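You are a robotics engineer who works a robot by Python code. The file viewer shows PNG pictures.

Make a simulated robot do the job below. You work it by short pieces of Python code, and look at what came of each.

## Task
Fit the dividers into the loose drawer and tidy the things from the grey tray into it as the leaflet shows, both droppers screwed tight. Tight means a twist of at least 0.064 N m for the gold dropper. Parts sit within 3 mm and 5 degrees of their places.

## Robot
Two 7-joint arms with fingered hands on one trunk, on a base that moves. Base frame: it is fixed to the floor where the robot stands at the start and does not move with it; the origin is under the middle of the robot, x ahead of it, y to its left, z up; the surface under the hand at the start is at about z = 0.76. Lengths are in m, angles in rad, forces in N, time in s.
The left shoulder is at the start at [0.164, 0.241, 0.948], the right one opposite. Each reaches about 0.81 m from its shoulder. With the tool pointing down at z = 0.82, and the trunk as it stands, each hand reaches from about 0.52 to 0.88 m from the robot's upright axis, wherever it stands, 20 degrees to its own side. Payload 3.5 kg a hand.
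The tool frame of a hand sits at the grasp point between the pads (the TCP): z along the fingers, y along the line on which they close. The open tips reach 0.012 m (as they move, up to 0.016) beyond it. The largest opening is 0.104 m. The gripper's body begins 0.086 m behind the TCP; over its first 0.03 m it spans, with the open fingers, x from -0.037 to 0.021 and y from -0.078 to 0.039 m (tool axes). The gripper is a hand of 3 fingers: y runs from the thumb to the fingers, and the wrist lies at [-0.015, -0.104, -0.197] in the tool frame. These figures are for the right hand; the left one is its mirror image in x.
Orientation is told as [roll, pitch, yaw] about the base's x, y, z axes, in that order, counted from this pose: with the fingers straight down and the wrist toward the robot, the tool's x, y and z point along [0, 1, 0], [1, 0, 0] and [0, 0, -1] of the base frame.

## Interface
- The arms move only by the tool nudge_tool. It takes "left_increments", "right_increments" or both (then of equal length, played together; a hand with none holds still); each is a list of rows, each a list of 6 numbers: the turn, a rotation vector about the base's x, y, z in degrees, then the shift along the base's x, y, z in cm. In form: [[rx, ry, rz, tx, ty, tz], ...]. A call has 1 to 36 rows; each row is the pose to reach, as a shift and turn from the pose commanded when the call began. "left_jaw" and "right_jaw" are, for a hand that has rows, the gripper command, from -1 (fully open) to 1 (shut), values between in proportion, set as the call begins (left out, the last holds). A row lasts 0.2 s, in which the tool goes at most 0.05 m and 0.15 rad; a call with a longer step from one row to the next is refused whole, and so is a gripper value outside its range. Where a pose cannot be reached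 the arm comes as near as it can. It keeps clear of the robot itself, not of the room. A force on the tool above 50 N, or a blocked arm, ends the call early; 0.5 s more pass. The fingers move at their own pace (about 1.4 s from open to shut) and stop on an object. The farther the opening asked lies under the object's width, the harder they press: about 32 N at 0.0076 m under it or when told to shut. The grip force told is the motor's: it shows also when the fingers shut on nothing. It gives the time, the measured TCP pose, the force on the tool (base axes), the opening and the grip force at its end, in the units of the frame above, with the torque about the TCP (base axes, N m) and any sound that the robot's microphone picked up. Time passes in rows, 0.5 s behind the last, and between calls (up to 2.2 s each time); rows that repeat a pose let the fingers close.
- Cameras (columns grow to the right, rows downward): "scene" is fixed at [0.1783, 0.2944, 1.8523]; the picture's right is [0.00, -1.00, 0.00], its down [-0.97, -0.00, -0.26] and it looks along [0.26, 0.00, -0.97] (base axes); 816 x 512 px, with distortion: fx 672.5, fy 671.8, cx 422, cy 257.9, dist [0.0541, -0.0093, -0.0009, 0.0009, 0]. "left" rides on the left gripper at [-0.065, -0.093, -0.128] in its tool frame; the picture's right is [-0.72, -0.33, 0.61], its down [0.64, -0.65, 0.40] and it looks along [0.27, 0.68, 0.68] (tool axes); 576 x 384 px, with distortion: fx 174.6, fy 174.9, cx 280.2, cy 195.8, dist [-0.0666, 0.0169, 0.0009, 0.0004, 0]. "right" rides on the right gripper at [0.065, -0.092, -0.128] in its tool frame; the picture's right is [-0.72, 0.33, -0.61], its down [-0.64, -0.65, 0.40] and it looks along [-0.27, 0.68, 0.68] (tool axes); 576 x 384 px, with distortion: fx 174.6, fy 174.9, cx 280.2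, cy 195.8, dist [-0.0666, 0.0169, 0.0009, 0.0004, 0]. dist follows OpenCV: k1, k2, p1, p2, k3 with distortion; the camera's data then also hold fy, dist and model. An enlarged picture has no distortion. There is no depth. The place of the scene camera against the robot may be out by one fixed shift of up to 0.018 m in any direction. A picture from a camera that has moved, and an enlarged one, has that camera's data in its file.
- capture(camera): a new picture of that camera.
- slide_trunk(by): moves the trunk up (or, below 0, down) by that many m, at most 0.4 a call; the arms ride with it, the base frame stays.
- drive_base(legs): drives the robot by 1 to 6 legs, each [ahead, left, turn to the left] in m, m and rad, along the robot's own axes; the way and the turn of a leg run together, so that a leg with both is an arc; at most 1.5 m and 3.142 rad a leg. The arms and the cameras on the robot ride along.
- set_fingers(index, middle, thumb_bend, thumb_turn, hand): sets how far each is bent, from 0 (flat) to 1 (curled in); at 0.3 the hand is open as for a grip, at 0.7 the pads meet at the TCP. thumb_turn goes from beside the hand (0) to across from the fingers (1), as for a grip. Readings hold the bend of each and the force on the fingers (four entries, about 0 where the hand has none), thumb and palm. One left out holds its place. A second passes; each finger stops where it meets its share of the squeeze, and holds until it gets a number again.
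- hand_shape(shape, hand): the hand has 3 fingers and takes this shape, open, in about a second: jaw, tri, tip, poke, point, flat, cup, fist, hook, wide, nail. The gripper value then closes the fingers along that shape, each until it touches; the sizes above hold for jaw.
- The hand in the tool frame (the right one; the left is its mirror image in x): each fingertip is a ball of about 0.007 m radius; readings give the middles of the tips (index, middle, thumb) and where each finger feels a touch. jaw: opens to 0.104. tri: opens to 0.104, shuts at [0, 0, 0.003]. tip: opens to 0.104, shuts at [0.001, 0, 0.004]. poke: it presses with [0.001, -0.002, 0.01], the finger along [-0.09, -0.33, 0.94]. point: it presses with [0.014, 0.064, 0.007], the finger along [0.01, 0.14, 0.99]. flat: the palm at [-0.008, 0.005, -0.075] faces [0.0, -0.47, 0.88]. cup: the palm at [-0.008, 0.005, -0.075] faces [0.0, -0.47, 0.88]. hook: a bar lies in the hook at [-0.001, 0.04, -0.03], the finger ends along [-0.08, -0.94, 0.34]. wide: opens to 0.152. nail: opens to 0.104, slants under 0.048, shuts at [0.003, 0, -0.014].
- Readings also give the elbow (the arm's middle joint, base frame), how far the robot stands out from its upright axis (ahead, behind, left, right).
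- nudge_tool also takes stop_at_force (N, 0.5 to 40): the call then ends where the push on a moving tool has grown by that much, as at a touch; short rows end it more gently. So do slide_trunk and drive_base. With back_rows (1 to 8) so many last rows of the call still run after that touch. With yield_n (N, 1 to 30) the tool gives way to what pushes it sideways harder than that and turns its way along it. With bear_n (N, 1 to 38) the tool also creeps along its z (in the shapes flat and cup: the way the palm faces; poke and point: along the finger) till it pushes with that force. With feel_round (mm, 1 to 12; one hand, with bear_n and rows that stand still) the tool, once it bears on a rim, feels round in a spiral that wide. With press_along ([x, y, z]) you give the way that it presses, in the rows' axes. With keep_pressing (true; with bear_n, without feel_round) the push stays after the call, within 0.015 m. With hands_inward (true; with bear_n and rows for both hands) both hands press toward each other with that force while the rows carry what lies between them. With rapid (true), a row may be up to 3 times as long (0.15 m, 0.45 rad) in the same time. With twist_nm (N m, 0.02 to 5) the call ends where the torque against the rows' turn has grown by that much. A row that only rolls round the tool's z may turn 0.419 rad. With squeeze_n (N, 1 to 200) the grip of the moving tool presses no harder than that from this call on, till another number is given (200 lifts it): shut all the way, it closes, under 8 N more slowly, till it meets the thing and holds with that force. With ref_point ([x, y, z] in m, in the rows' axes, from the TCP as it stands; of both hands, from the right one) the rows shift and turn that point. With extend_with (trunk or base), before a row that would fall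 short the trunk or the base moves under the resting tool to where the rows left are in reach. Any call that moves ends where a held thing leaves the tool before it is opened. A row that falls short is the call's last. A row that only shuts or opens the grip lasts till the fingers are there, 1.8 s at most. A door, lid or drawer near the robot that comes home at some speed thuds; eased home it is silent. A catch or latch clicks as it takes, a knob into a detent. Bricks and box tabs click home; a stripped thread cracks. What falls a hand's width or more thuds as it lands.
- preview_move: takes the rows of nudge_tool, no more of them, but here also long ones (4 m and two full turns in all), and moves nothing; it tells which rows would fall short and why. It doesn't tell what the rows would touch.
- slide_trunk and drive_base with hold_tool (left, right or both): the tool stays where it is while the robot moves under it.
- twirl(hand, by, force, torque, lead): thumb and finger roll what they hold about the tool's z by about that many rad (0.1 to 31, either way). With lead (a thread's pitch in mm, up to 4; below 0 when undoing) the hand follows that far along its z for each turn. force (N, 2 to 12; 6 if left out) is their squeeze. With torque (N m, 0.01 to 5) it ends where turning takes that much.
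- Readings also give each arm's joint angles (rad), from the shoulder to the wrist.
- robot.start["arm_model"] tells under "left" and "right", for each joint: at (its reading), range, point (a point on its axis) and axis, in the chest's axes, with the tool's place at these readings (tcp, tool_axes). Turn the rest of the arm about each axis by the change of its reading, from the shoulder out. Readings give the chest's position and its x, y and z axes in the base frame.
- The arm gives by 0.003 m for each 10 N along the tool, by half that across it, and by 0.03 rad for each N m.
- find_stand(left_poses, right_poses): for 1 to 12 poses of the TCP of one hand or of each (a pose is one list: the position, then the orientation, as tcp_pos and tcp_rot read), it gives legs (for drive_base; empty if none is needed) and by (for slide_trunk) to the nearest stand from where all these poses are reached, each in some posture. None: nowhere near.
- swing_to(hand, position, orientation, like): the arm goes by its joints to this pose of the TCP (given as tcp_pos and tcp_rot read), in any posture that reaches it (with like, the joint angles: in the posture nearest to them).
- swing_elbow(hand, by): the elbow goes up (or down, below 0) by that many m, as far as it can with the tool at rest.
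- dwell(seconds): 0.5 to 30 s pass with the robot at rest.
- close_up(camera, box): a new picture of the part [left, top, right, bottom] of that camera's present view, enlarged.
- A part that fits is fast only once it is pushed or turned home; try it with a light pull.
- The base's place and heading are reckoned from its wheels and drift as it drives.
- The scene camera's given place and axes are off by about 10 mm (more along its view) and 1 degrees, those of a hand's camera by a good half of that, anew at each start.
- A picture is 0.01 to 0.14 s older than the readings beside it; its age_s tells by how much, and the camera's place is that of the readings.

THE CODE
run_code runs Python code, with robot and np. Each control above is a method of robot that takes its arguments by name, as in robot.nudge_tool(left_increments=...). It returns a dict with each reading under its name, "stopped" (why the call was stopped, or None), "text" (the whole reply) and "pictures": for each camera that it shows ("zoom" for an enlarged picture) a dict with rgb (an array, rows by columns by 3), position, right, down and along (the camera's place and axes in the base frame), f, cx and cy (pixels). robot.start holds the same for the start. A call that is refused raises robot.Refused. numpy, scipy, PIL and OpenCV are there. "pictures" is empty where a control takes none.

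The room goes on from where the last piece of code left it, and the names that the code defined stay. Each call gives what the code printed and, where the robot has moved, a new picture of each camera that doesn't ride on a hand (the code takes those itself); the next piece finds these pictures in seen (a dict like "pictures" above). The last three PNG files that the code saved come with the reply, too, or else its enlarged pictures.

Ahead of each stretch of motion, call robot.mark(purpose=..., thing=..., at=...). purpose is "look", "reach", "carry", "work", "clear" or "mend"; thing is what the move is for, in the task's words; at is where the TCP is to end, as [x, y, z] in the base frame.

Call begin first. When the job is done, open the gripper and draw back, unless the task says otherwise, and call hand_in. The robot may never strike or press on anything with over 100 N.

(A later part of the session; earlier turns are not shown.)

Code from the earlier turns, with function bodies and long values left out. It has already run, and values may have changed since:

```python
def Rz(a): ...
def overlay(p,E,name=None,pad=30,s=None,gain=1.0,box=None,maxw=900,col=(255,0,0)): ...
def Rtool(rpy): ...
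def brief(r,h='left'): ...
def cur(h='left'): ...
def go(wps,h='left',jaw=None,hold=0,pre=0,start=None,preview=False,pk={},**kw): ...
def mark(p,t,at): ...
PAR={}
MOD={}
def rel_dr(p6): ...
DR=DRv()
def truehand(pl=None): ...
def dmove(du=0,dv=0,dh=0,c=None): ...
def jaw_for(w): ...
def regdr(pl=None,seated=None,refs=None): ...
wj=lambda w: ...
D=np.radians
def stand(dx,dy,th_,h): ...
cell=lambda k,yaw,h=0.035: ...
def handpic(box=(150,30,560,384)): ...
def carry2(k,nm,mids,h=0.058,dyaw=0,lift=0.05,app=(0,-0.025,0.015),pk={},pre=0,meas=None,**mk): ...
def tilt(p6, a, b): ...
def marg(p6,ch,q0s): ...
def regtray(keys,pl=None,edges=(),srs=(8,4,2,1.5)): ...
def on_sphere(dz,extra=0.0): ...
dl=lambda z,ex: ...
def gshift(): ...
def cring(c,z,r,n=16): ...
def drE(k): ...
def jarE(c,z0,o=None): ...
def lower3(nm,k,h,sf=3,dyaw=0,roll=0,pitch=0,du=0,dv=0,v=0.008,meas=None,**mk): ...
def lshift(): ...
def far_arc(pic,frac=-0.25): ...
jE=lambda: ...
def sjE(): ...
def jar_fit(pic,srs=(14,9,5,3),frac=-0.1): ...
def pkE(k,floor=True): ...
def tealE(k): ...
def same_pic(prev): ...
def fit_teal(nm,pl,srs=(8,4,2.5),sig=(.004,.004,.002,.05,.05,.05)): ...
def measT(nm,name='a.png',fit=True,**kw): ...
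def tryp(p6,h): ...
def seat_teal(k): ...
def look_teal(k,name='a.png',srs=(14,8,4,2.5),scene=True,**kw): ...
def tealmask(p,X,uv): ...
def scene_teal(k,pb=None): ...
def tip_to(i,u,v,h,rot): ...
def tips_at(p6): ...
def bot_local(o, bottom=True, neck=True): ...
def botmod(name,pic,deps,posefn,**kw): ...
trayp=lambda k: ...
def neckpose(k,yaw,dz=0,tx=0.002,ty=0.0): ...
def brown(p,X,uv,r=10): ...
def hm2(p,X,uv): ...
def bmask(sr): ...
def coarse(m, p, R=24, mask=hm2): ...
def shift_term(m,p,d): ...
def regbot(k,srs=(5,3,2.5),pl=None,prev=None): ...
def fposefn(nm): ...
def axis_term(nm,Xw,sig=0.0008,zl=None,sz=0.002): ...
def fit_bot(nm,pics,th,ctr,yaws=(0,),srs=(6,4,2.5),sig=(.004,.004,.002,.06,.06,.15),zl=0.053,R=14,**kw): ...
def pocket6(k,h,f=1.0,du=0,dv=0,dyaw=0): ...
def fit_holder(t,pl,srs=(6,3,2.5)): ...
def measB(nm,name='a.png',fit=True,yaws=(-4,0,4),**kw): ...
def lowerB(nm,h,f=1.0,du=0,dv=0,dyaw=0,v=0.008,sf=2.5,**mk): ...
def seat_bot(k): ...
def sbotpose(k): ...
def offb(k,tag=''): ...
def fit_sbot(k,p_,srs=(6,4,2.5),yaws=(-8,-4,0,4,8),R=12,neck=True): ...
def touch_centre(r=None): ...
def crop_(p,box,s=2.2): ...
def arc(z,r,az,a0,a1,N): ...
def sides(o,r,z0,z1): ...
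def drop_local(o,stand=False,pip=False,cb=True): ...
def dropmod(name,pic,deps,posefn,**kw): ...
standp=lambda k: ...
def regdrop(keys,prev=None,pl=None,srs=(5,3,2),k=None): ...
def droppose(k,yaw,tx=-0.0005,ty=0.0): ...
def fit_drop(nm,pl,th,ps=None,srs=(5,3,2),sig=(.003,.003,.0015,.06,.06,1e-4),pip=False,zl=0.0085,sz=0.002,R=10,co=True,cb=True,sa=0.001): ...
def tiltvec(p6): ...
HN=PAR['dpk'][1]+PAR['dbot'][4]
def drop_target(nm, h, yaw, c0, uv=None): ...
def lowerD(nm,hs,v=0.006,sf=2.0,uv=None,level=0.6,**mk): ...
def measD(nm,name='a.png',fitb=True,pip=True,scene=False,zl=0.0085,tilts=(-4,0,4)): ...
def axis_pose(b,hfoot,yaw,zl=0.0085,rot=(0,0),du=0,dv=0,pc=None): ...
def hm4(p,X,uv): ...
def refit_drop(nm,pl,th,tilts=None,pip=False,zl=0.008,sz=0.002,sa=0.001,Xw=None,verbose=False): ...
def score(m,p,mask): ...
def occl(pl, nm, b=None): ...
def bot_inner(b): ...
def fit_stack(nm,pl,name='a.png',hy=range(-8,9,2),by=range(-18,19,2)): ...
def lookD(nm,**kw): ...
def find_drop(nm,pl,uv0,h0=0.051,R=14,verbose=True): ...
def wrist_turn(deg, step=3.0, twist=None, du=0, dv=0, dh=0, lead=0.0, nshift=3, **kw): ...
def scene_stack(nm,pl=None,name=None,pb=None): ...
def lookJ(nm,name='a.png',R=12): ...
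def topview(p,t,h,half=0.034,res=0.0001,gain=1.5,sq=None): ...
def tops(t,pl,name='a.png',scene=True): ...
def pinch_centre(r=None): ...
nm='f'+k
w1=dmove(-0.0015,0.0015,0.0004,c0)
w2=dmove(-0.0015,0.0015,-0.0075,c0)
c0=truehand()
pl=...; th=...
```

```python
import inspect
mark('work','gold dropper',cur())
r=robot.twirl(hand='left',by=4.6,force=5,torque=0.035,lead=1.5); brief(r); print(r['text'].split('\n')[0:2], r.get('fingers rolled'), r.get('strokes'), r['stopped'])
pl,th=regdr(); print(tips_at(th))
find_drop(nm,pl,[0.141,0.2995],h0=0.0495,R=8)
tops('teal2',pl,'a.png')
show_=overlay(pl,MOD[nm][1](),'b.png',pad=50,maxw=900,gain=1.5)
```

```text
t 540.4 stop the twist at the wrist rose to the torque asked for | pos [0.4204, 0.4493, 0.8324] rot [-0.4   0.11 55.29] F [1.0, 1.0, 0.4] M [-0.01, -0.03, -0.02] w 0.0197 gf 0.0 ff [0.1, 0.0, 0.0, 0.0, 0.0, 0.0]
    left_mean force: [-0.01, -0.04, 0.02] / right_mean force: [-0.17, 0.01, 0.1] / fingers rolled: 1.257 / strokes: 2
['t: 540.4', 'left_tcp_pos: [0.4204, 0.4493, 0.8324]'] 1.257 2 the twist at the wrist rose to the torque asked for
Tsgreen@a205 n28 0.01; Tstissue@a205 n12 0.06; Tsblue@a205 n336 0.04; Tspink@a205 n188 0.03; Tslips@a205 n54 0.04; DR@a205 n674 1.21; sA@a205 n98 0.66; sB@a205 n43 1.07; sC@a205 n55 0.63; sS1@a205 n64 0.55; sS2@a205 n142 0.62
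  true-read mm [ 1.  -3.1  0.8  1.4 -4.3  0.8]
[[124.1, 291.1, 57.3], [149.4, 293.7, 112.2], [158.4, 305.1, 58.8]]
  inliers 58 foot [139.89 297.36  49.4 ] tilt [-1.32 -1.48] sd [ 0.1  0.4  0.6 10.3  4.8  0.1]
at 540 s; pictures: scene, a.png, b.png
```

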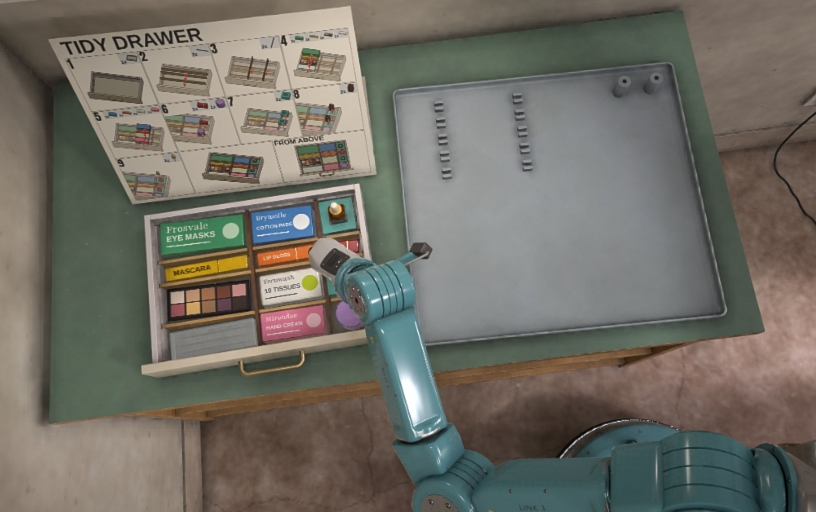

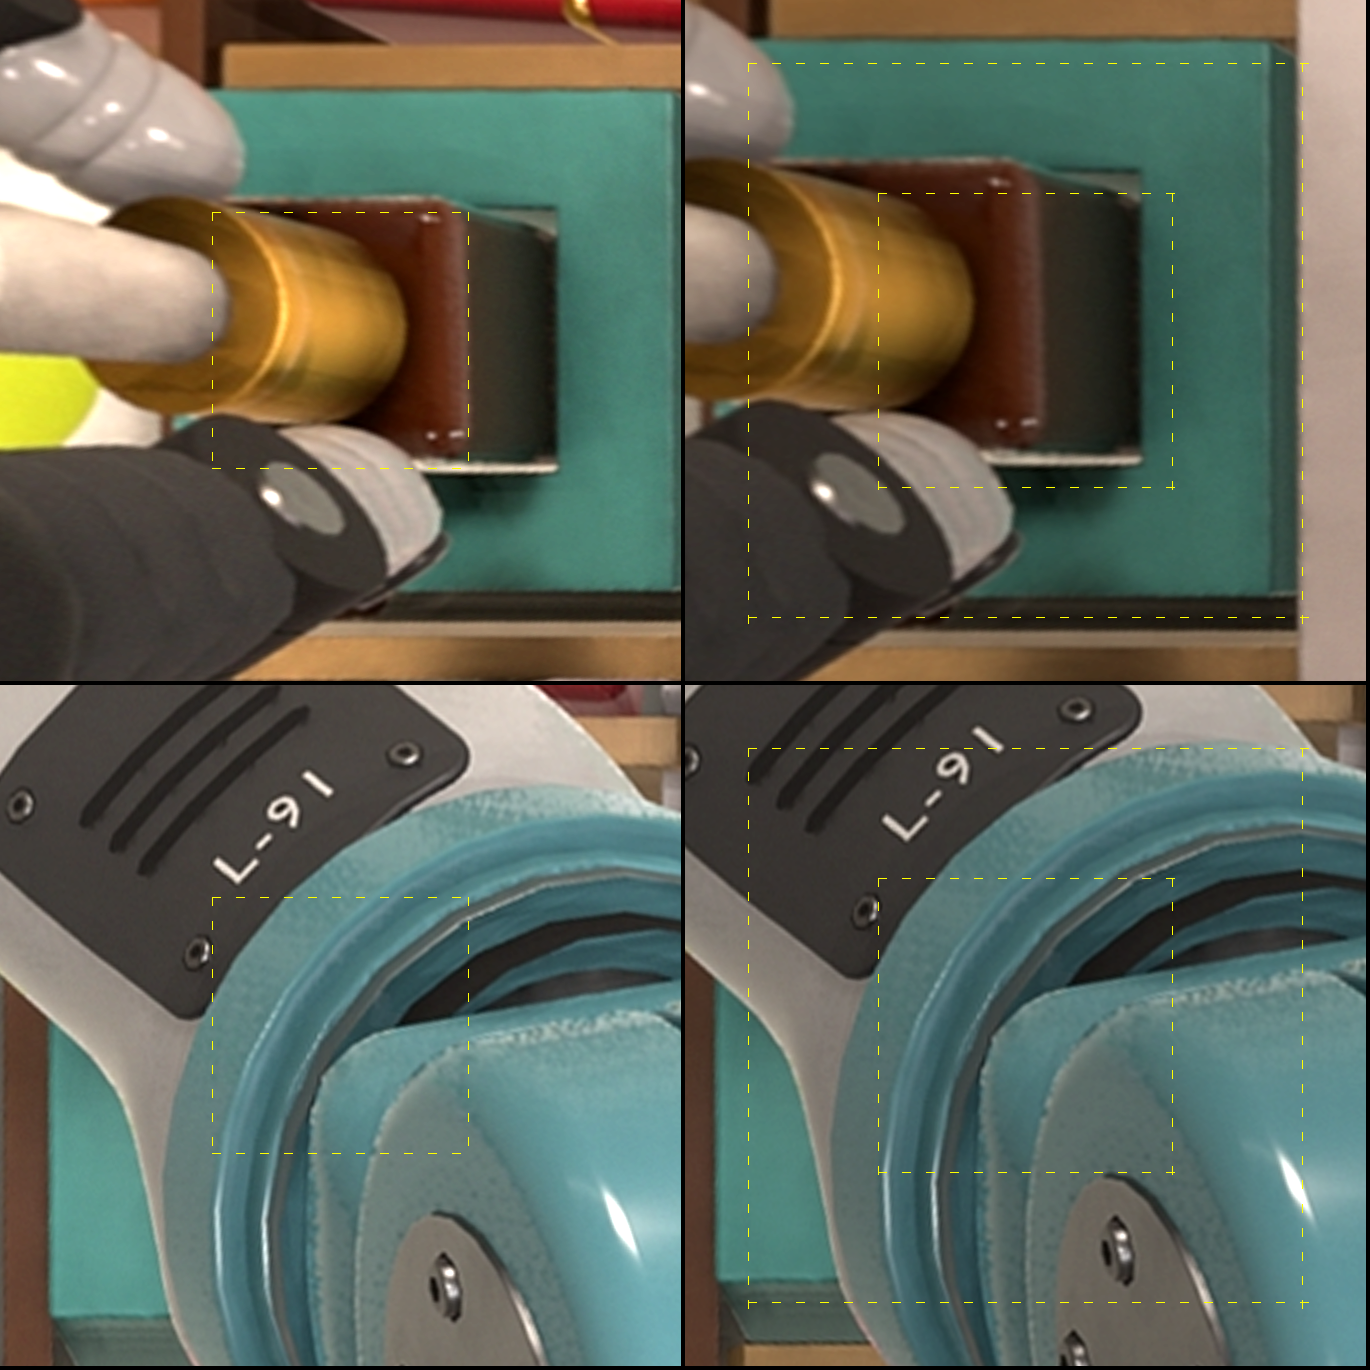

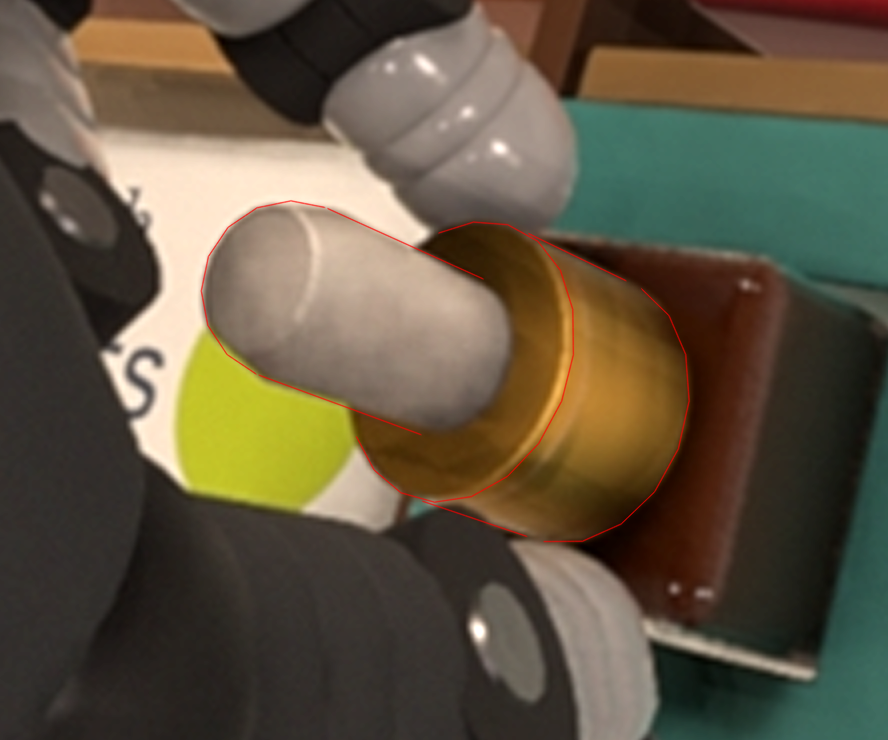

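```python
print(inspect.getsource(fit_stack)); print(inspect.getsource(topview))
PAR['sbot2'][:]=[0.1398,0.2985,0.0]; PAR['steal2'][:]=[0.1388,0.2962,0.0]
fit_stack(nm,pl,'a.png')
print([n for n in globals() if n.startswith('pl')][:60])
```

```text
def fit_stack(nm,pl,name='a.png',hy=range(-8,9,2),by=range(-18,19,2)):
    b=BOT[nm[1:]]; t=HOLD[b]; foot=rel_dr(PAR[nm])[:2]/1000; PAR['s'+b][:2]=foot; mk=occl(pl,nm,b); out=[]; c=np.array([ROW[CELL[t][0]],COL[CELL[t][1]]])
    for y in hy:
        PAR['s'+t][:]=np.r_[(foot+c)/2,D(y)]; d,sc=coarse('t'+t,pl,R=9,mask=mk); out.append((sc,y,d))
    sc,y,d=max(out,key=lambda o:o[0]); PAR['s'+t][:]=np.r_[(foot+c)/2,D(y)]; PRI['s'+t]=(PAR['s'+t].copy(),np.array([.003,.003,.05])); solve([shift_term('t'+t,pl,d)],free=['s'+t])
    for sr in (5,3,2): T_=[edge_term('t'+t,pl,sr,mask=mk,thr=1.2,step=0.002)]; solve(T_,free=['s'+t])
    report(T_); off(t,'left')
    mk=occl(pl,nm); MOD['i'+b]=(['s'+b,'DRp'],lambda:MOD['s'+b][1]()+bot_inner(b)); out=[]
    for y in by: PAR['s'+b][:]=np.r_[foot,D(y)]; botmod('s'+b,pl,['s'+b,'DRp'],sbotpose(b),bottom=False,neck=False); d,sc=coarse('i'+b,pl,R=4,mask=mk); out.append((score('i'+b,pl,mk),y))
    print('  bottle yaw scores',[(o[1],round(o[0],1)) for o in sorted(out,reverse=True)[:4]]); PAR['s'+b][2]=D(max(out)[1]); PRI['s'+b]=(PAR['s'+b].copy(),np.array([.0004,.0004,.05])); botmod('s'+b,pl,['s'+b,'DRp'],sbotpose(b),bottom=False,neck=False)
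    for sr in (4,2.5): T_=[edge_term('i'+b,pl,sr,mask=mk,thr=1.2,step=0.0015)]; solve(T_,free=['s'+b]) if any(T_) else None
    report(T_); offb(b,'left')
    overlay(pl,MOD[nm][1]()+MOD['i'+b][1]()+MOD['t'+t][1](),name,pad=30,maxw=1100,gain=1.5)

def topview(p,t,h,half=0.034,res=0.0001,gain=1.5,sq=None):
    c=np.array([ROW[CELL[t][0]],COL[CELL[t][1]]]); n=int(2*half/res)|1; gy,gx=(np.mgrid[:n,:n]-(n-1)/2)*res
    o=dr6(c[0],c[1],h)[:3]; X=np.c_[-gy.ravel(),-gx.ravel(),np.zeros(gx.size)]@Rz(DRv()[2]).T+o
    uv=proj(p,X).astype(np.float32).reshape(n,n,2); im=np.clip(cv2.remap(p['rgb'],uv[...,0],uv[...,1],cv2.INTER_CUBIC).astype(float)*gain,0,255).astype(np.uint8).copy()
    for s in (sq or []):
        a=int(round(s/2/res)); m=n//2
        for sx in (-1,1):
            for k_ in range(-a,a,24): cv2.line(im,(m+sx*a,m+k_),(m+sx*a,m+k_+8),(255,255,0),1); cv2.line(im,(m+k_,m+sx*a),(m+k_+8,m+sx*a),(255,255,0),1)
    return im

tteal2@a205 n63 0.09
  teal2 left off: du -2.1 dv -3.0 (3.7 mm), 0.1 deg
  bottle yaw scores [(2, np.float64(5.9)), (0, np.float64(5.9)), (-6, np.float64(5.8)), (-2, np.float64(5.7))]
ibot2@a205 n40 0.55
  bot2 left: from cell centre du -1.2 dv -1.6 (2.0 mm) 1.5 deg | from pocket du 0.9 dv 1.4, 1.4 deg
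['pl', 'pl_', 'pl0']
at 540 s; pictures: a.png
```

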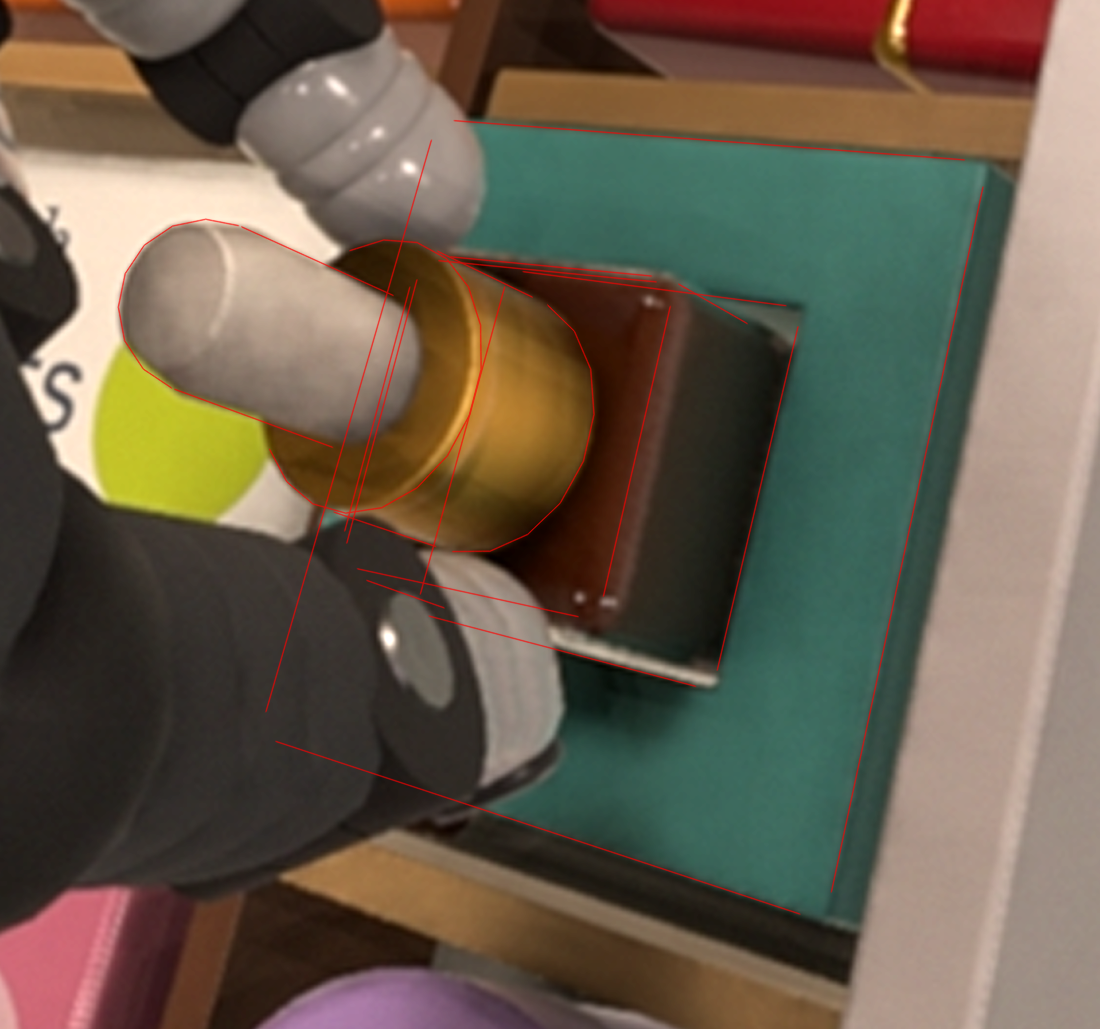

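```python
PCJ=np.array([0.0023,-0.0003,0.0035])
PAR['sbot2'][:2]=[0.1399,0.2974]
W0=axis_pose('bot2',0.0494+0.012,D(62),zl=0.009,pc=PCJ)
W1=axis_pose('bot2',0.0494+0.038,D(103),zl=0.009,pc=PCJ)
print(th,W0,W1)
go([W1],start=th,preview=True)
```

```text
[ 0.4214  0.4462  0.8332 -0.0056 -0.0023  0.9658] [0.4245 0.4458 0.8453 0.     0.     1.0821] [0.4245 0.4474 0.8713 0.     0.     1.7977]
10 rows: every row is in reach
at 540 s; pictures: scene
```

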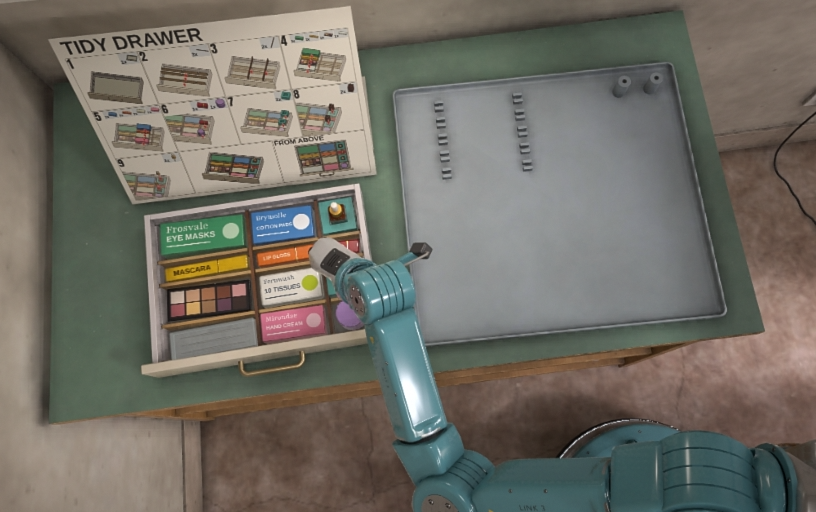

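```python
mark('reach','gold dropper',W1)
r=go([W1],start=th,jaw=jaw_for(0.034),pre=1,stop_at_force=4)
r=robot.hand_shape(shape='jaw',hand='left'); brief(r)
pl,th=regdr(); print(tips_at(th))
find_drop(nm,pl,[0.1399,0.2974],h0=0.0492,R=8)
fit_stack(nm,pl,'a.png')
```

```text
11 rows t 543.6 stop None | pos [0.4231, 0.45, 0.8716] rot [ -0.23   0.17 102.9 ] F [-0.4, 0.2, 0.5] M [0.02, 0.02, -0.02] w 0.033 gf 0.0 ff [0.0, 0.0, 0.1, 0.0, 0.1, 0.0]
    left joints allow a turn about the tool's z of: [2.618, -0.698]
    off target mm [-1.4  2.6  0.3] deg [-0.23  0.17 -0.1 ] q [0.014, 0.949, 0.712, 1.632, 0.22, -1.955, 1.356]
t 544.5 stop None | pos [0.4233, 0.4507, 0.8707] rot [ -0.11   0.17 102.79] F [-0.3, 0.4, -0.2] M [-0.01, 0.02, 0.02] w 0.0932 gf 0.1 ff [0.0, 0.1, 0.1, 0.2, 0.0, 0.1]
Tsgreen@a206 n474 0.08; Tspal@a206 n446 0.07; Tstissue@a206 n350 0.02; Tsgloss@a206 n118 0.04; Tsblue@a206 n354 0.06; Tspink@a206 n256 0.07; Tslips@a206 n56 0.11; DR@a206 n930 0.76; sA@a206 n203 1.23; sB@a206 n318 0.29; sC@a206 n180 0.58; sS1@a206 n157 0.68; sS2@a206 n130 0.68
  true-read mm [-0.5 -4.   0.9 -3.6 -0.1 -1.1]
[[137.4, 238.8, 96.7], [152.7, 245.5, 96.1], [136.9, 356.8, 98.6]]
  inliers 77 foot [138.7  297.39  49.6 ] tilt [ 0.41 -0.54] sd [0.3 0.3 0.7 7.7 7.8 0.1]
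tteal2@a206 n101 0.12
  teal2 left off: du -2.1 dv -3.1 (3.7 mm), 0.0 deg
  bottle yaw scores [(0, np.float64(5.9)), (2, np.float64(5.8)), (-2, np.float64(5.7)), (4, np.float64(5.5))]
ibot2@a206 n51 0.45
  bot2 left: from cell centre du -2.2 dv -1.9 (2.9 mm) 0.6 deg | from pocket du -0.1 dv 1.2, 0.6 deg
at 551 s; pictures: scene, a.png
```

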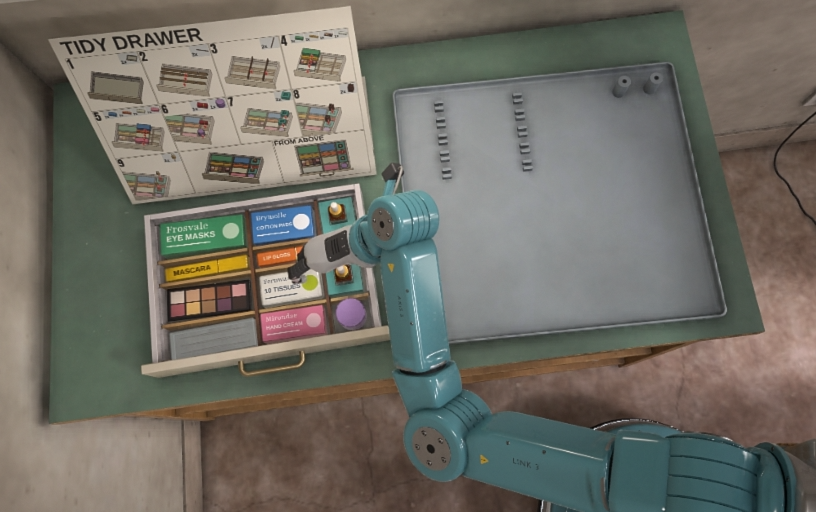

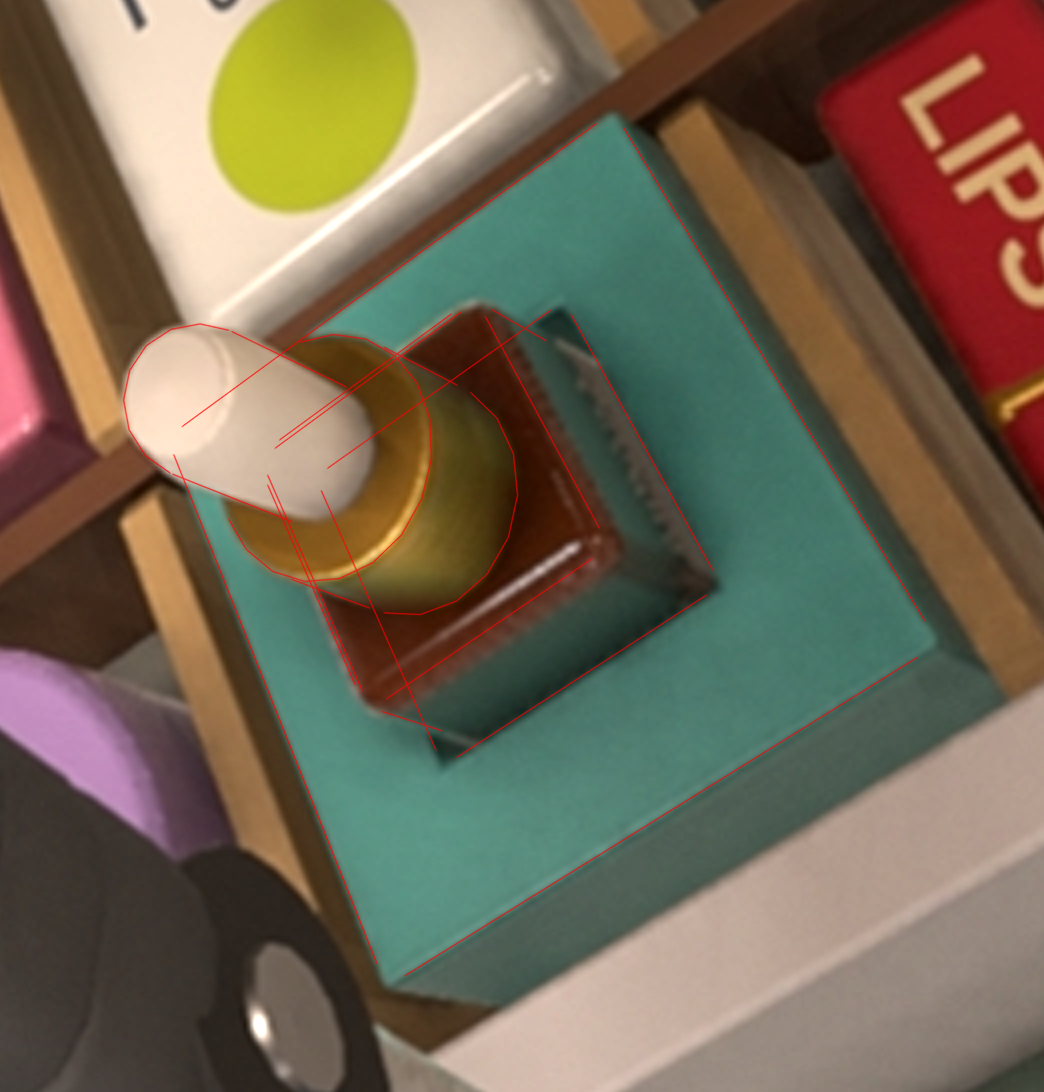

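```python
PAR['sbot2'][:2]=[0.1392,0.2974]
W2=axis_pose('bot2',0.0493,D(103),zl=0.009,pc=PCJ)
W2a=W2.copy(); W2a[2]+=0.02
mark('reach','gold dropper',W2)
r=go([W2a,W2],start=th,jaw=jaw_for(0.031),pre=1,pk=dict(v=0.03),stop_at_force=2.5)
pl,th=regdr(); print(tips_at(th)); print(rel_dr(np.r_[th[:3]+Rtool(th[3:])@PCJ,0,0,0])[:3])
find_drop(nm,pl,[0.1392,0.2974],h0=0.0492,R=8)
overlay(pl,MOD[nm][1](),'a.png',pad=70,maxw=1000,gain=1.5);
```

```text
4 rows t 555.1 stop None | pos [0.424, 0.4514, 0.8311] rot [  0.29   0.06 103.3 ] F [-0.5, 0.0, 0.2] M [0.0, 0.0, -0.01] w 0.0308 gf 0.1 ff [0.0, 0.0, 0.1, 0.0, 0.1, 0.1]
    left joints allow a turn about the tool's z of: [2.618, -1.396]
    off target mm [-1.2  3.8 -2.1] deg [0.29 0.06 0.3 ] q [0.017, 0.895, 0.656, 1.574, 0.185, -1.869, 1.389]
Tsgreen@a207 n462 0.05; Tspal@a207 n434 0.05; Tstissue@a207 n238 0.12; Tsgloss@a207 n118 0.10; Tsblue@a207 n352 0.07; Tslips@a207 n56 0.09; DR@a207 n898 0.80; sA@a207 n200 1.31; sB@a207 n312 0.30; sC@a207 n173 0.35; sS1@a207 n135 0.65; sS2@a207 n97 1.05
  true-read mm [-0.2 -3.8  0.7 -4.  -0.2 -1.6]
[[133.6, 273.5, 57.0], [149.7, 275.0, 56.2], [137.1, 319.3, 57.3]]
[140.56 297.08  56.9 ]
  inliers 47 foot [138.6  297.32  49.04] tilt [-1.64  0.9 ] sd [0.4 0.4 0.7 8.5 9.9 0.1]
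at 555 s; pictures: scene, a.png
```

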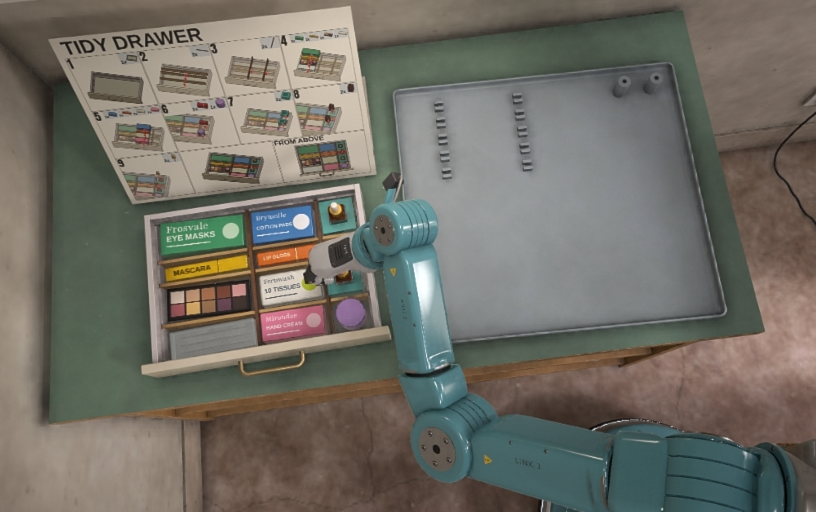

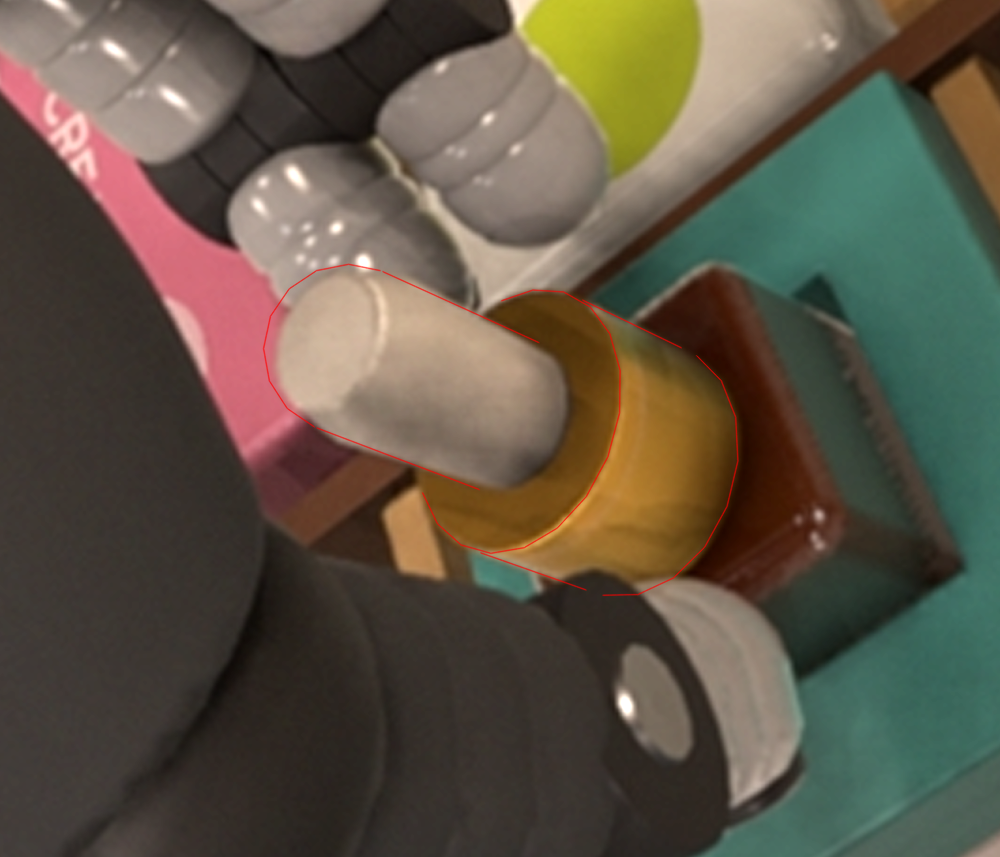

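```python
mark('reach','gold dropper',dmove(-0.0008,0.0006,0.001))
d=(Rz(DR[2])@[0.0008,-0.0006,0.001]*100).tolist()
r=robot.nudge_tool(left_increments=[[0,0,0,*d]]*4,left_jaw=1,squeeze_n=15); brief(r); print(r['left_fingertips'], touch_centre())
pl,th=lookJ(nm,'a.png',R=8)
```

```text
t 556.4 stop None | pos [0.4251, 0.4512, 0.8326] rot [  0.34   0.11 103.3 ] F [0.2, 0.3, 1.1] M [0.04, -0.03, 0.02] w 0.0129 gf 10.4 ff [4.0, 2.8, 0.1, 0.0, 6.2, 0.0]
    left_mean force: [0.31, 0.03, 0.32] / left_touch: [[-0.0036, 0.007, 0.0035], [0.0077, 0.0081, 0.0036], [0.0003, -0.009, 0.0035]] / right_mean force: [0.03, 0.06, -0.07] / left joints allow a turn about the tool's z of: [2.618, -1.222]
[[-0.0067, 0.0103, 0.004], [0.0113, 0.012, 0.0037], [0.0002, -0.0152, 0.0026]] (array([ 0.0034, -0.0006,  0.0034]), np.float64(0.014903939408527562))
Tsgreen@a208 n464 0.05; Tspal@a208 n436 0.05; Tstissue@a208 n242 0.12; Tsgloss@a208 n118 0.10; Tsblue@a208 n352 0.08; Tslips@a208 n56 0.10; DR@a208 n902 0.78; sA@a208 n200 1.09; sB@a208 n310 0.29; sC@a208 n174 0.34; sS1@a208 n134 0.59; sS2@a208 n99 0.99
  true-read mm [ 0.  -3.5 -0.  -4.6 -1.4 -1.8]
  grip centre [140.3  297.64  57.73] tips h [57.1, 57.5, 58.6]
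  inliers 28 foot [138.85 297.54  49.97] tilt [-0.31 -2.21] sd [ 0.7  0.7  1.2 12.7 15.   0.1]
tteal2@a208 n82 0.20
  teal2 left off: du -4.8 dv -1.5 (5.0 mm), 0.0 deg
  bottle yaw scores [(2, np.float64(4.6)), (4, np.float64(4.6)), (6, np.float64(4.5)), (-2, np.float64(4.5))]
ibot2@a208 n21 0.60
  bot2 left: from cell centre du -1.8 dv -2.2 (2.8 mm) 1.5 deg | from pocket du 3.0 dv -0.7, 1.4 deg
at 557 s; pictures: scene, a.png
```

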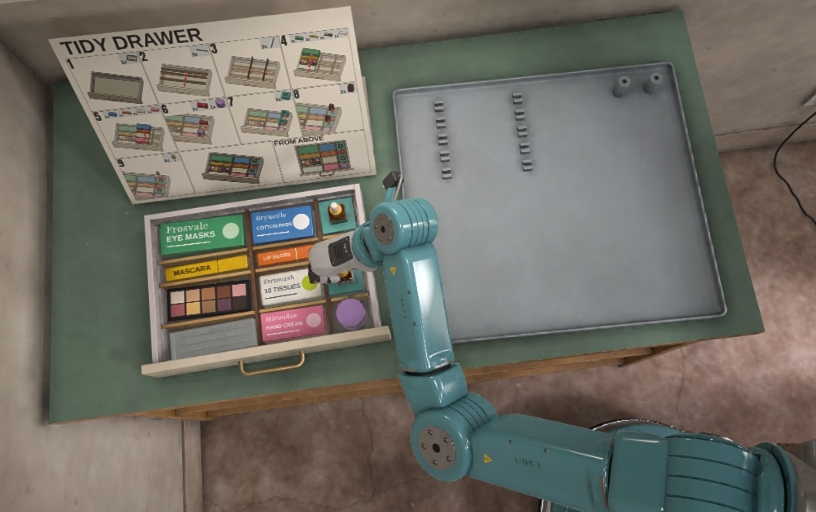

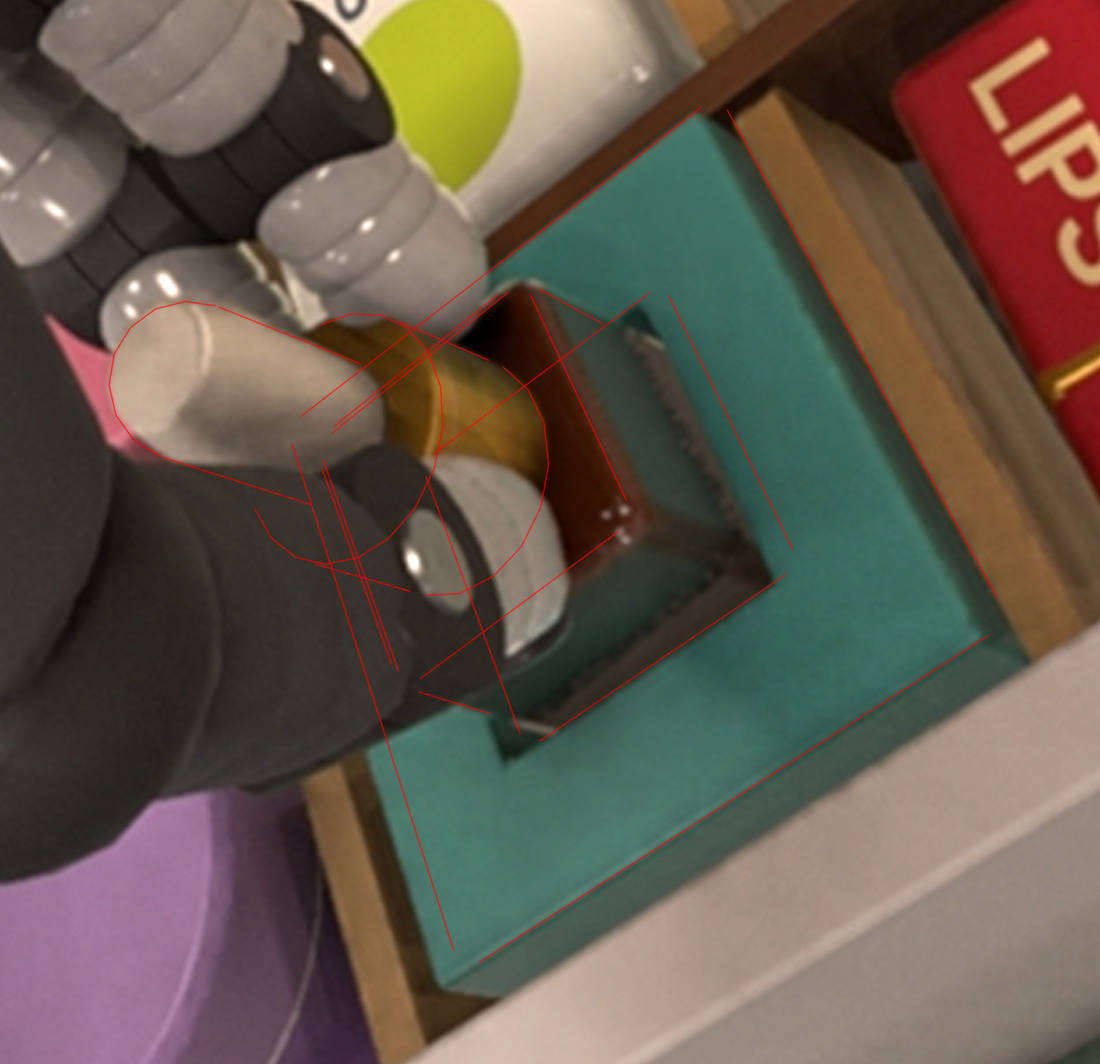

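```python
mark('work','gold dropper',dmove(0.0012,0.0014,0))
r=wrist_turn(90,3.0,twist=0.07,du=0.0012,dv=0.0014,nshift=4); print(r['left_moment'], r['left_wrist_force'], r.get('left_touch'))
pl,th=regdr(); print('grip centre',rel_dr(np.r_[th[:3]+Rtool(th[3:])@pinch_centre(),0,0,0])[:3], tips_at(th))
tops('teal2',pl,'a.png')
```

```text
t 560.4 stop stopped in row 12 (left hand): the torque grew by the amount asked; the commanded pose is now the measured one | pos [0.4259, 0.4477, 0.8315] rot [ 0.52 -0.11 70.24] F [-0.7, -1.1, -0.1] M [-0.01, 0.01, 0.06] w 0.0115 gf 15.2 ff [5.8, 10.0, 0.1, 0.1, 13.3, 0.1]
    left_touch: [[-0.0026, 0.0059, 0.0016], [0.0102, 0.01, 0.0021], [0.0016, -0.0077, 0.0019]] / left joints allow a turn about the tool's z of: [2.094, -0.873] / stopped in row 12 (left hand): the torque grew by the amount asked; the commanded pose is now the measured one
  turned 33.1 tips [[-0.0068, 0.0092, 0.0027], [-0.0006, -0.0119, 0.002]]
[-0.01, 0.01, 0.06] [-0.7, -1.1, -0.1] [[-0.0026, 0.0059, 0.0016], [0.0102, 0.01, 0.0021], [0.0016, -0.0077, 0.0019]]
Tsgreen@a209 n360 0.05; Tsgloss@a209 n82 0.08; Tsblue@a209 n350 0.03; Tspink@a209 n32 0.01; Tslips@a209 n54 0.05; DR@a209 n754 1.01; sA@a209 n226 0.87; sB@a209 n68 1.39; sC@a209 n40 1.19; sS1@a209 n75 0.78; sS2@a209 n143 0.67
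  true-read mm [ 0.9 -3.5  1.3  2.1 -3.8 -1.1]
grip centre [139.42 297.22  58.36] [[125.4, 295.9, 58.6], [140.0, 283.2, 57.1], [141.3, 311.2, 59.3]]
at 560 s; pictures: scene, a.png
```

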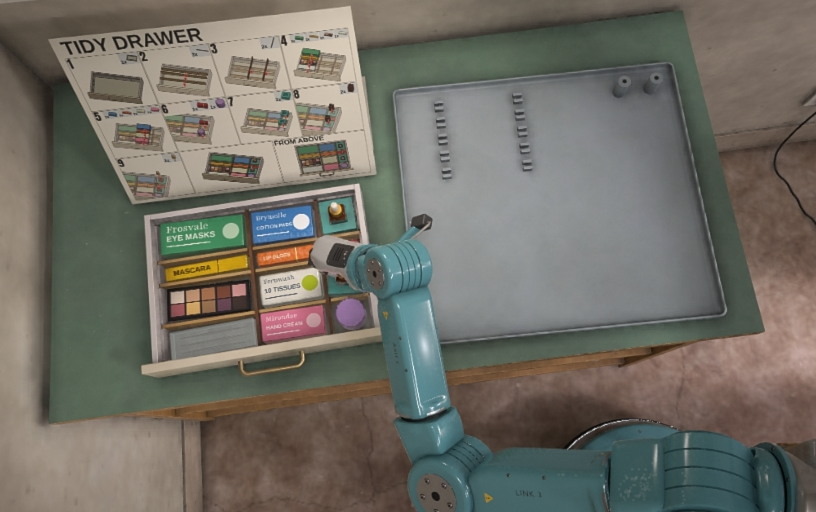

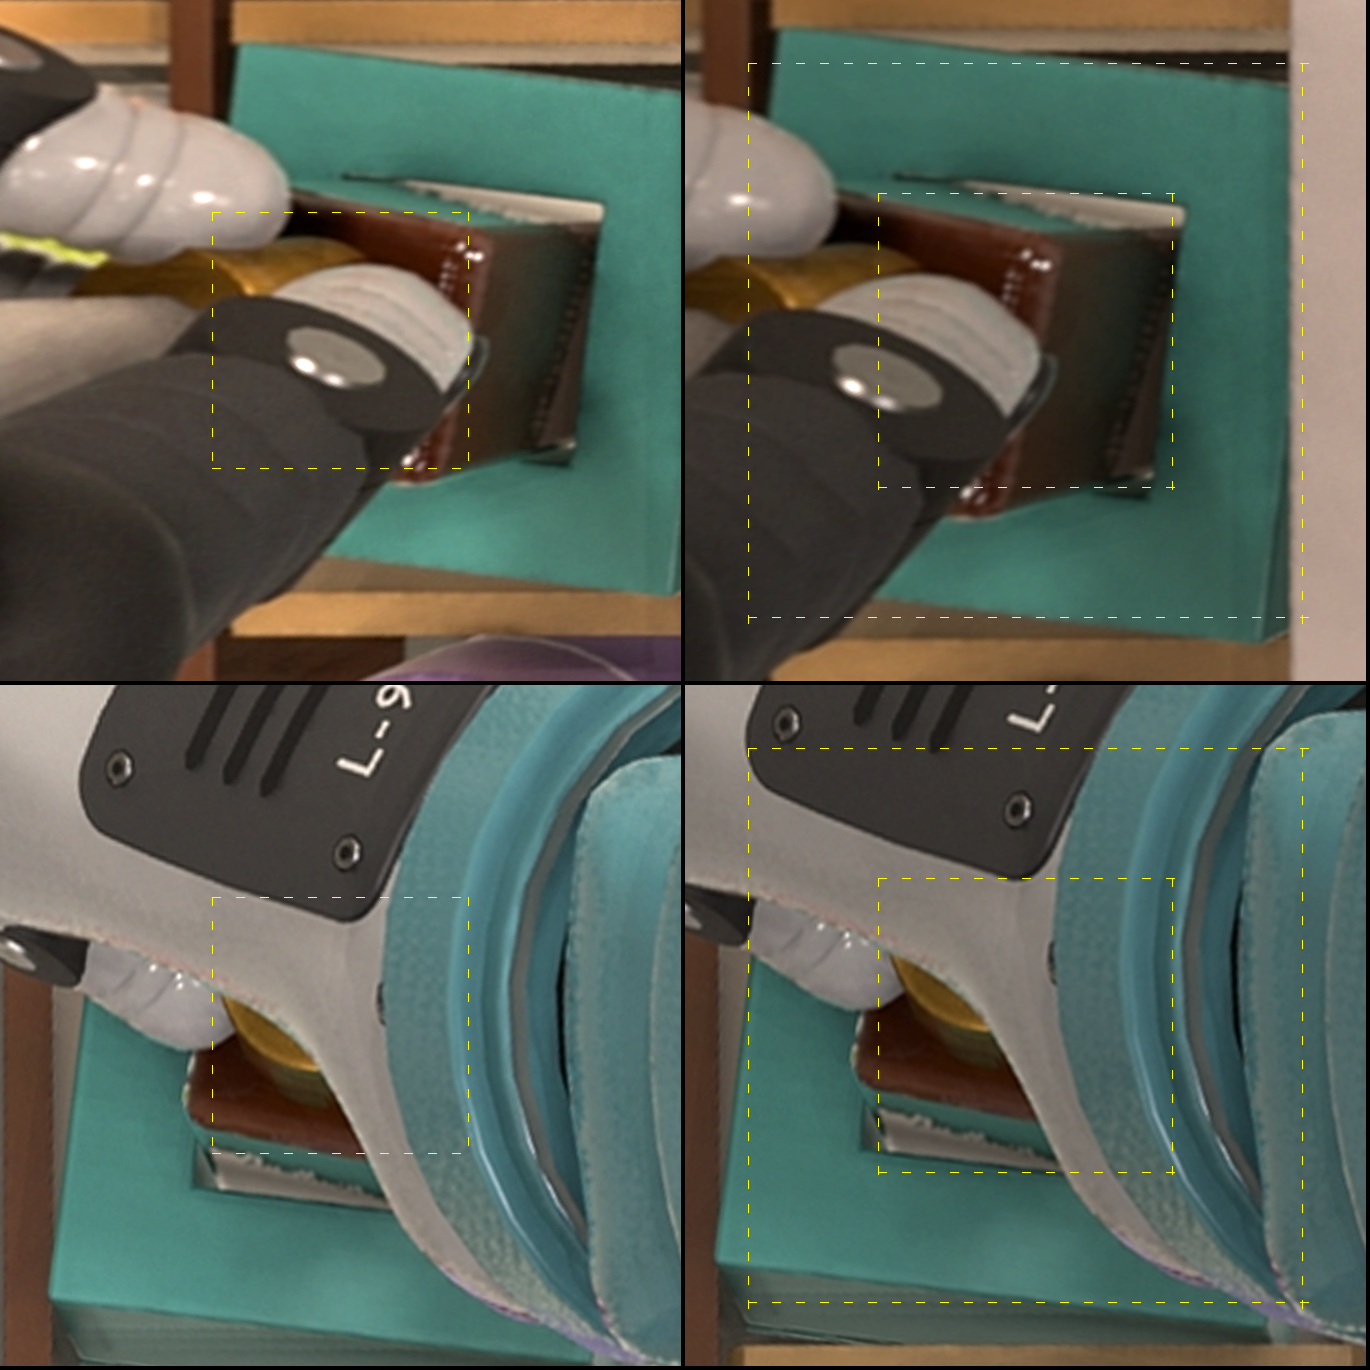

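```python
Ms=[]
for i in range(8):
    q=robot.capture(camera='left'); 
    if 'left_moment' in q: Ms.append(q['left_moment']+q['left_wrist_force'])
print(np.array(Ms)); print(q['text'][:700])
```

```text
[]
taken
at 560 s; pictures: none, as the robot has not moved
```

```python
mark('work','gold dropper',cur())
r=wrist_turn(24,1.5,twist=0.035); print(r['left_moment'], r['left_wrist_force'], r.get('left_touch'), r['text'][-400:])
pl,th=regdr(); print('grip centre',rel_dr(np.r_[th[:3]+Rtool(th[3:])@pinch_centre(),0,0,0])[:3], tips_at(th))
tops('teal2',pl,'a.png')
```

```text
t 562.6 stop stopped in row 5 (left hand): the torque grew by the amount asked; the commanded pose is now the measured one | pos [0.427, 0.4469, 0.832] rot [ 0.74 -0.34 63.43] F [0.6, -1.1, 0.7] M [0.0, 0.04, 0.09] w 0.0113 gf 15.0 ff [4.8, 10.7, 0.1, 0.1, 14.0, 0.0]
    left_touch: [[-0.0017, 0.006, 0.0029], [0.01, 0.0087, 0.003], [0.0023, -0.0081, 0.0013]] / left joints allow a turn about the tool's z of: [1.92, -2.094] / stopped in row 5 (left hand): the torque grew by the amount asked; the commanded pose is now the measured one
  turned 6.8 tips [[-0.005, 0.0091, 0.0033], [-0.0006, -0.0119, 0.002]]
[0.0, 0.04, 0.09] [0.6, -1.1, 0.7] [[-0.0017, 0.006, 0.0029], [0.01, 0.0087, 0.003], [0.0023, -0.0081, 0.0013]] l's z of: [1.92, -2.094]
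trunk travel left (down, up): [-0.227, 0.527]
robot x, y, heading: [-0.0085, -0.1825, -0.218]
stands out: [0.633, 0.24, 0.765, 0.393]
chest position: [0.0559, -0.1986, 1.132]
chest axes: [[0.9572, -0.2155, -0.1932], [0.2197, 0.9756, 0.0], [0.1884, -0.0424, 0.9812]]
stopped in row 5 (left hand): the torque grew by the amount asked; the commanded pose is now the measured one
Tsgreen@a210 n204 0.07; Tsgloss@a210 n18 0.04; Tsblue@a210 n350 0.03; Tspink@a210 n140 0.02; Tslips@a210 n54 0.04; DR@a210 n736 1.04; sA@a210 n118 0.78; sB@a210 n44 1.61; sC@a210 n46 1.16; sS1@a210 n72 0.71; sS2@a210 n148 0.65
  true-read mm [-0.  -3.6  0.7  0.9 -2.4  1.1]
grip centre [140.07 297.96  58.41] [[126.5, 297.1, 58.0], [138.5, 284.4, 58.0], [142.5, 311.4, 59.2]]
at 563 s; pictures: scene, a.png
```

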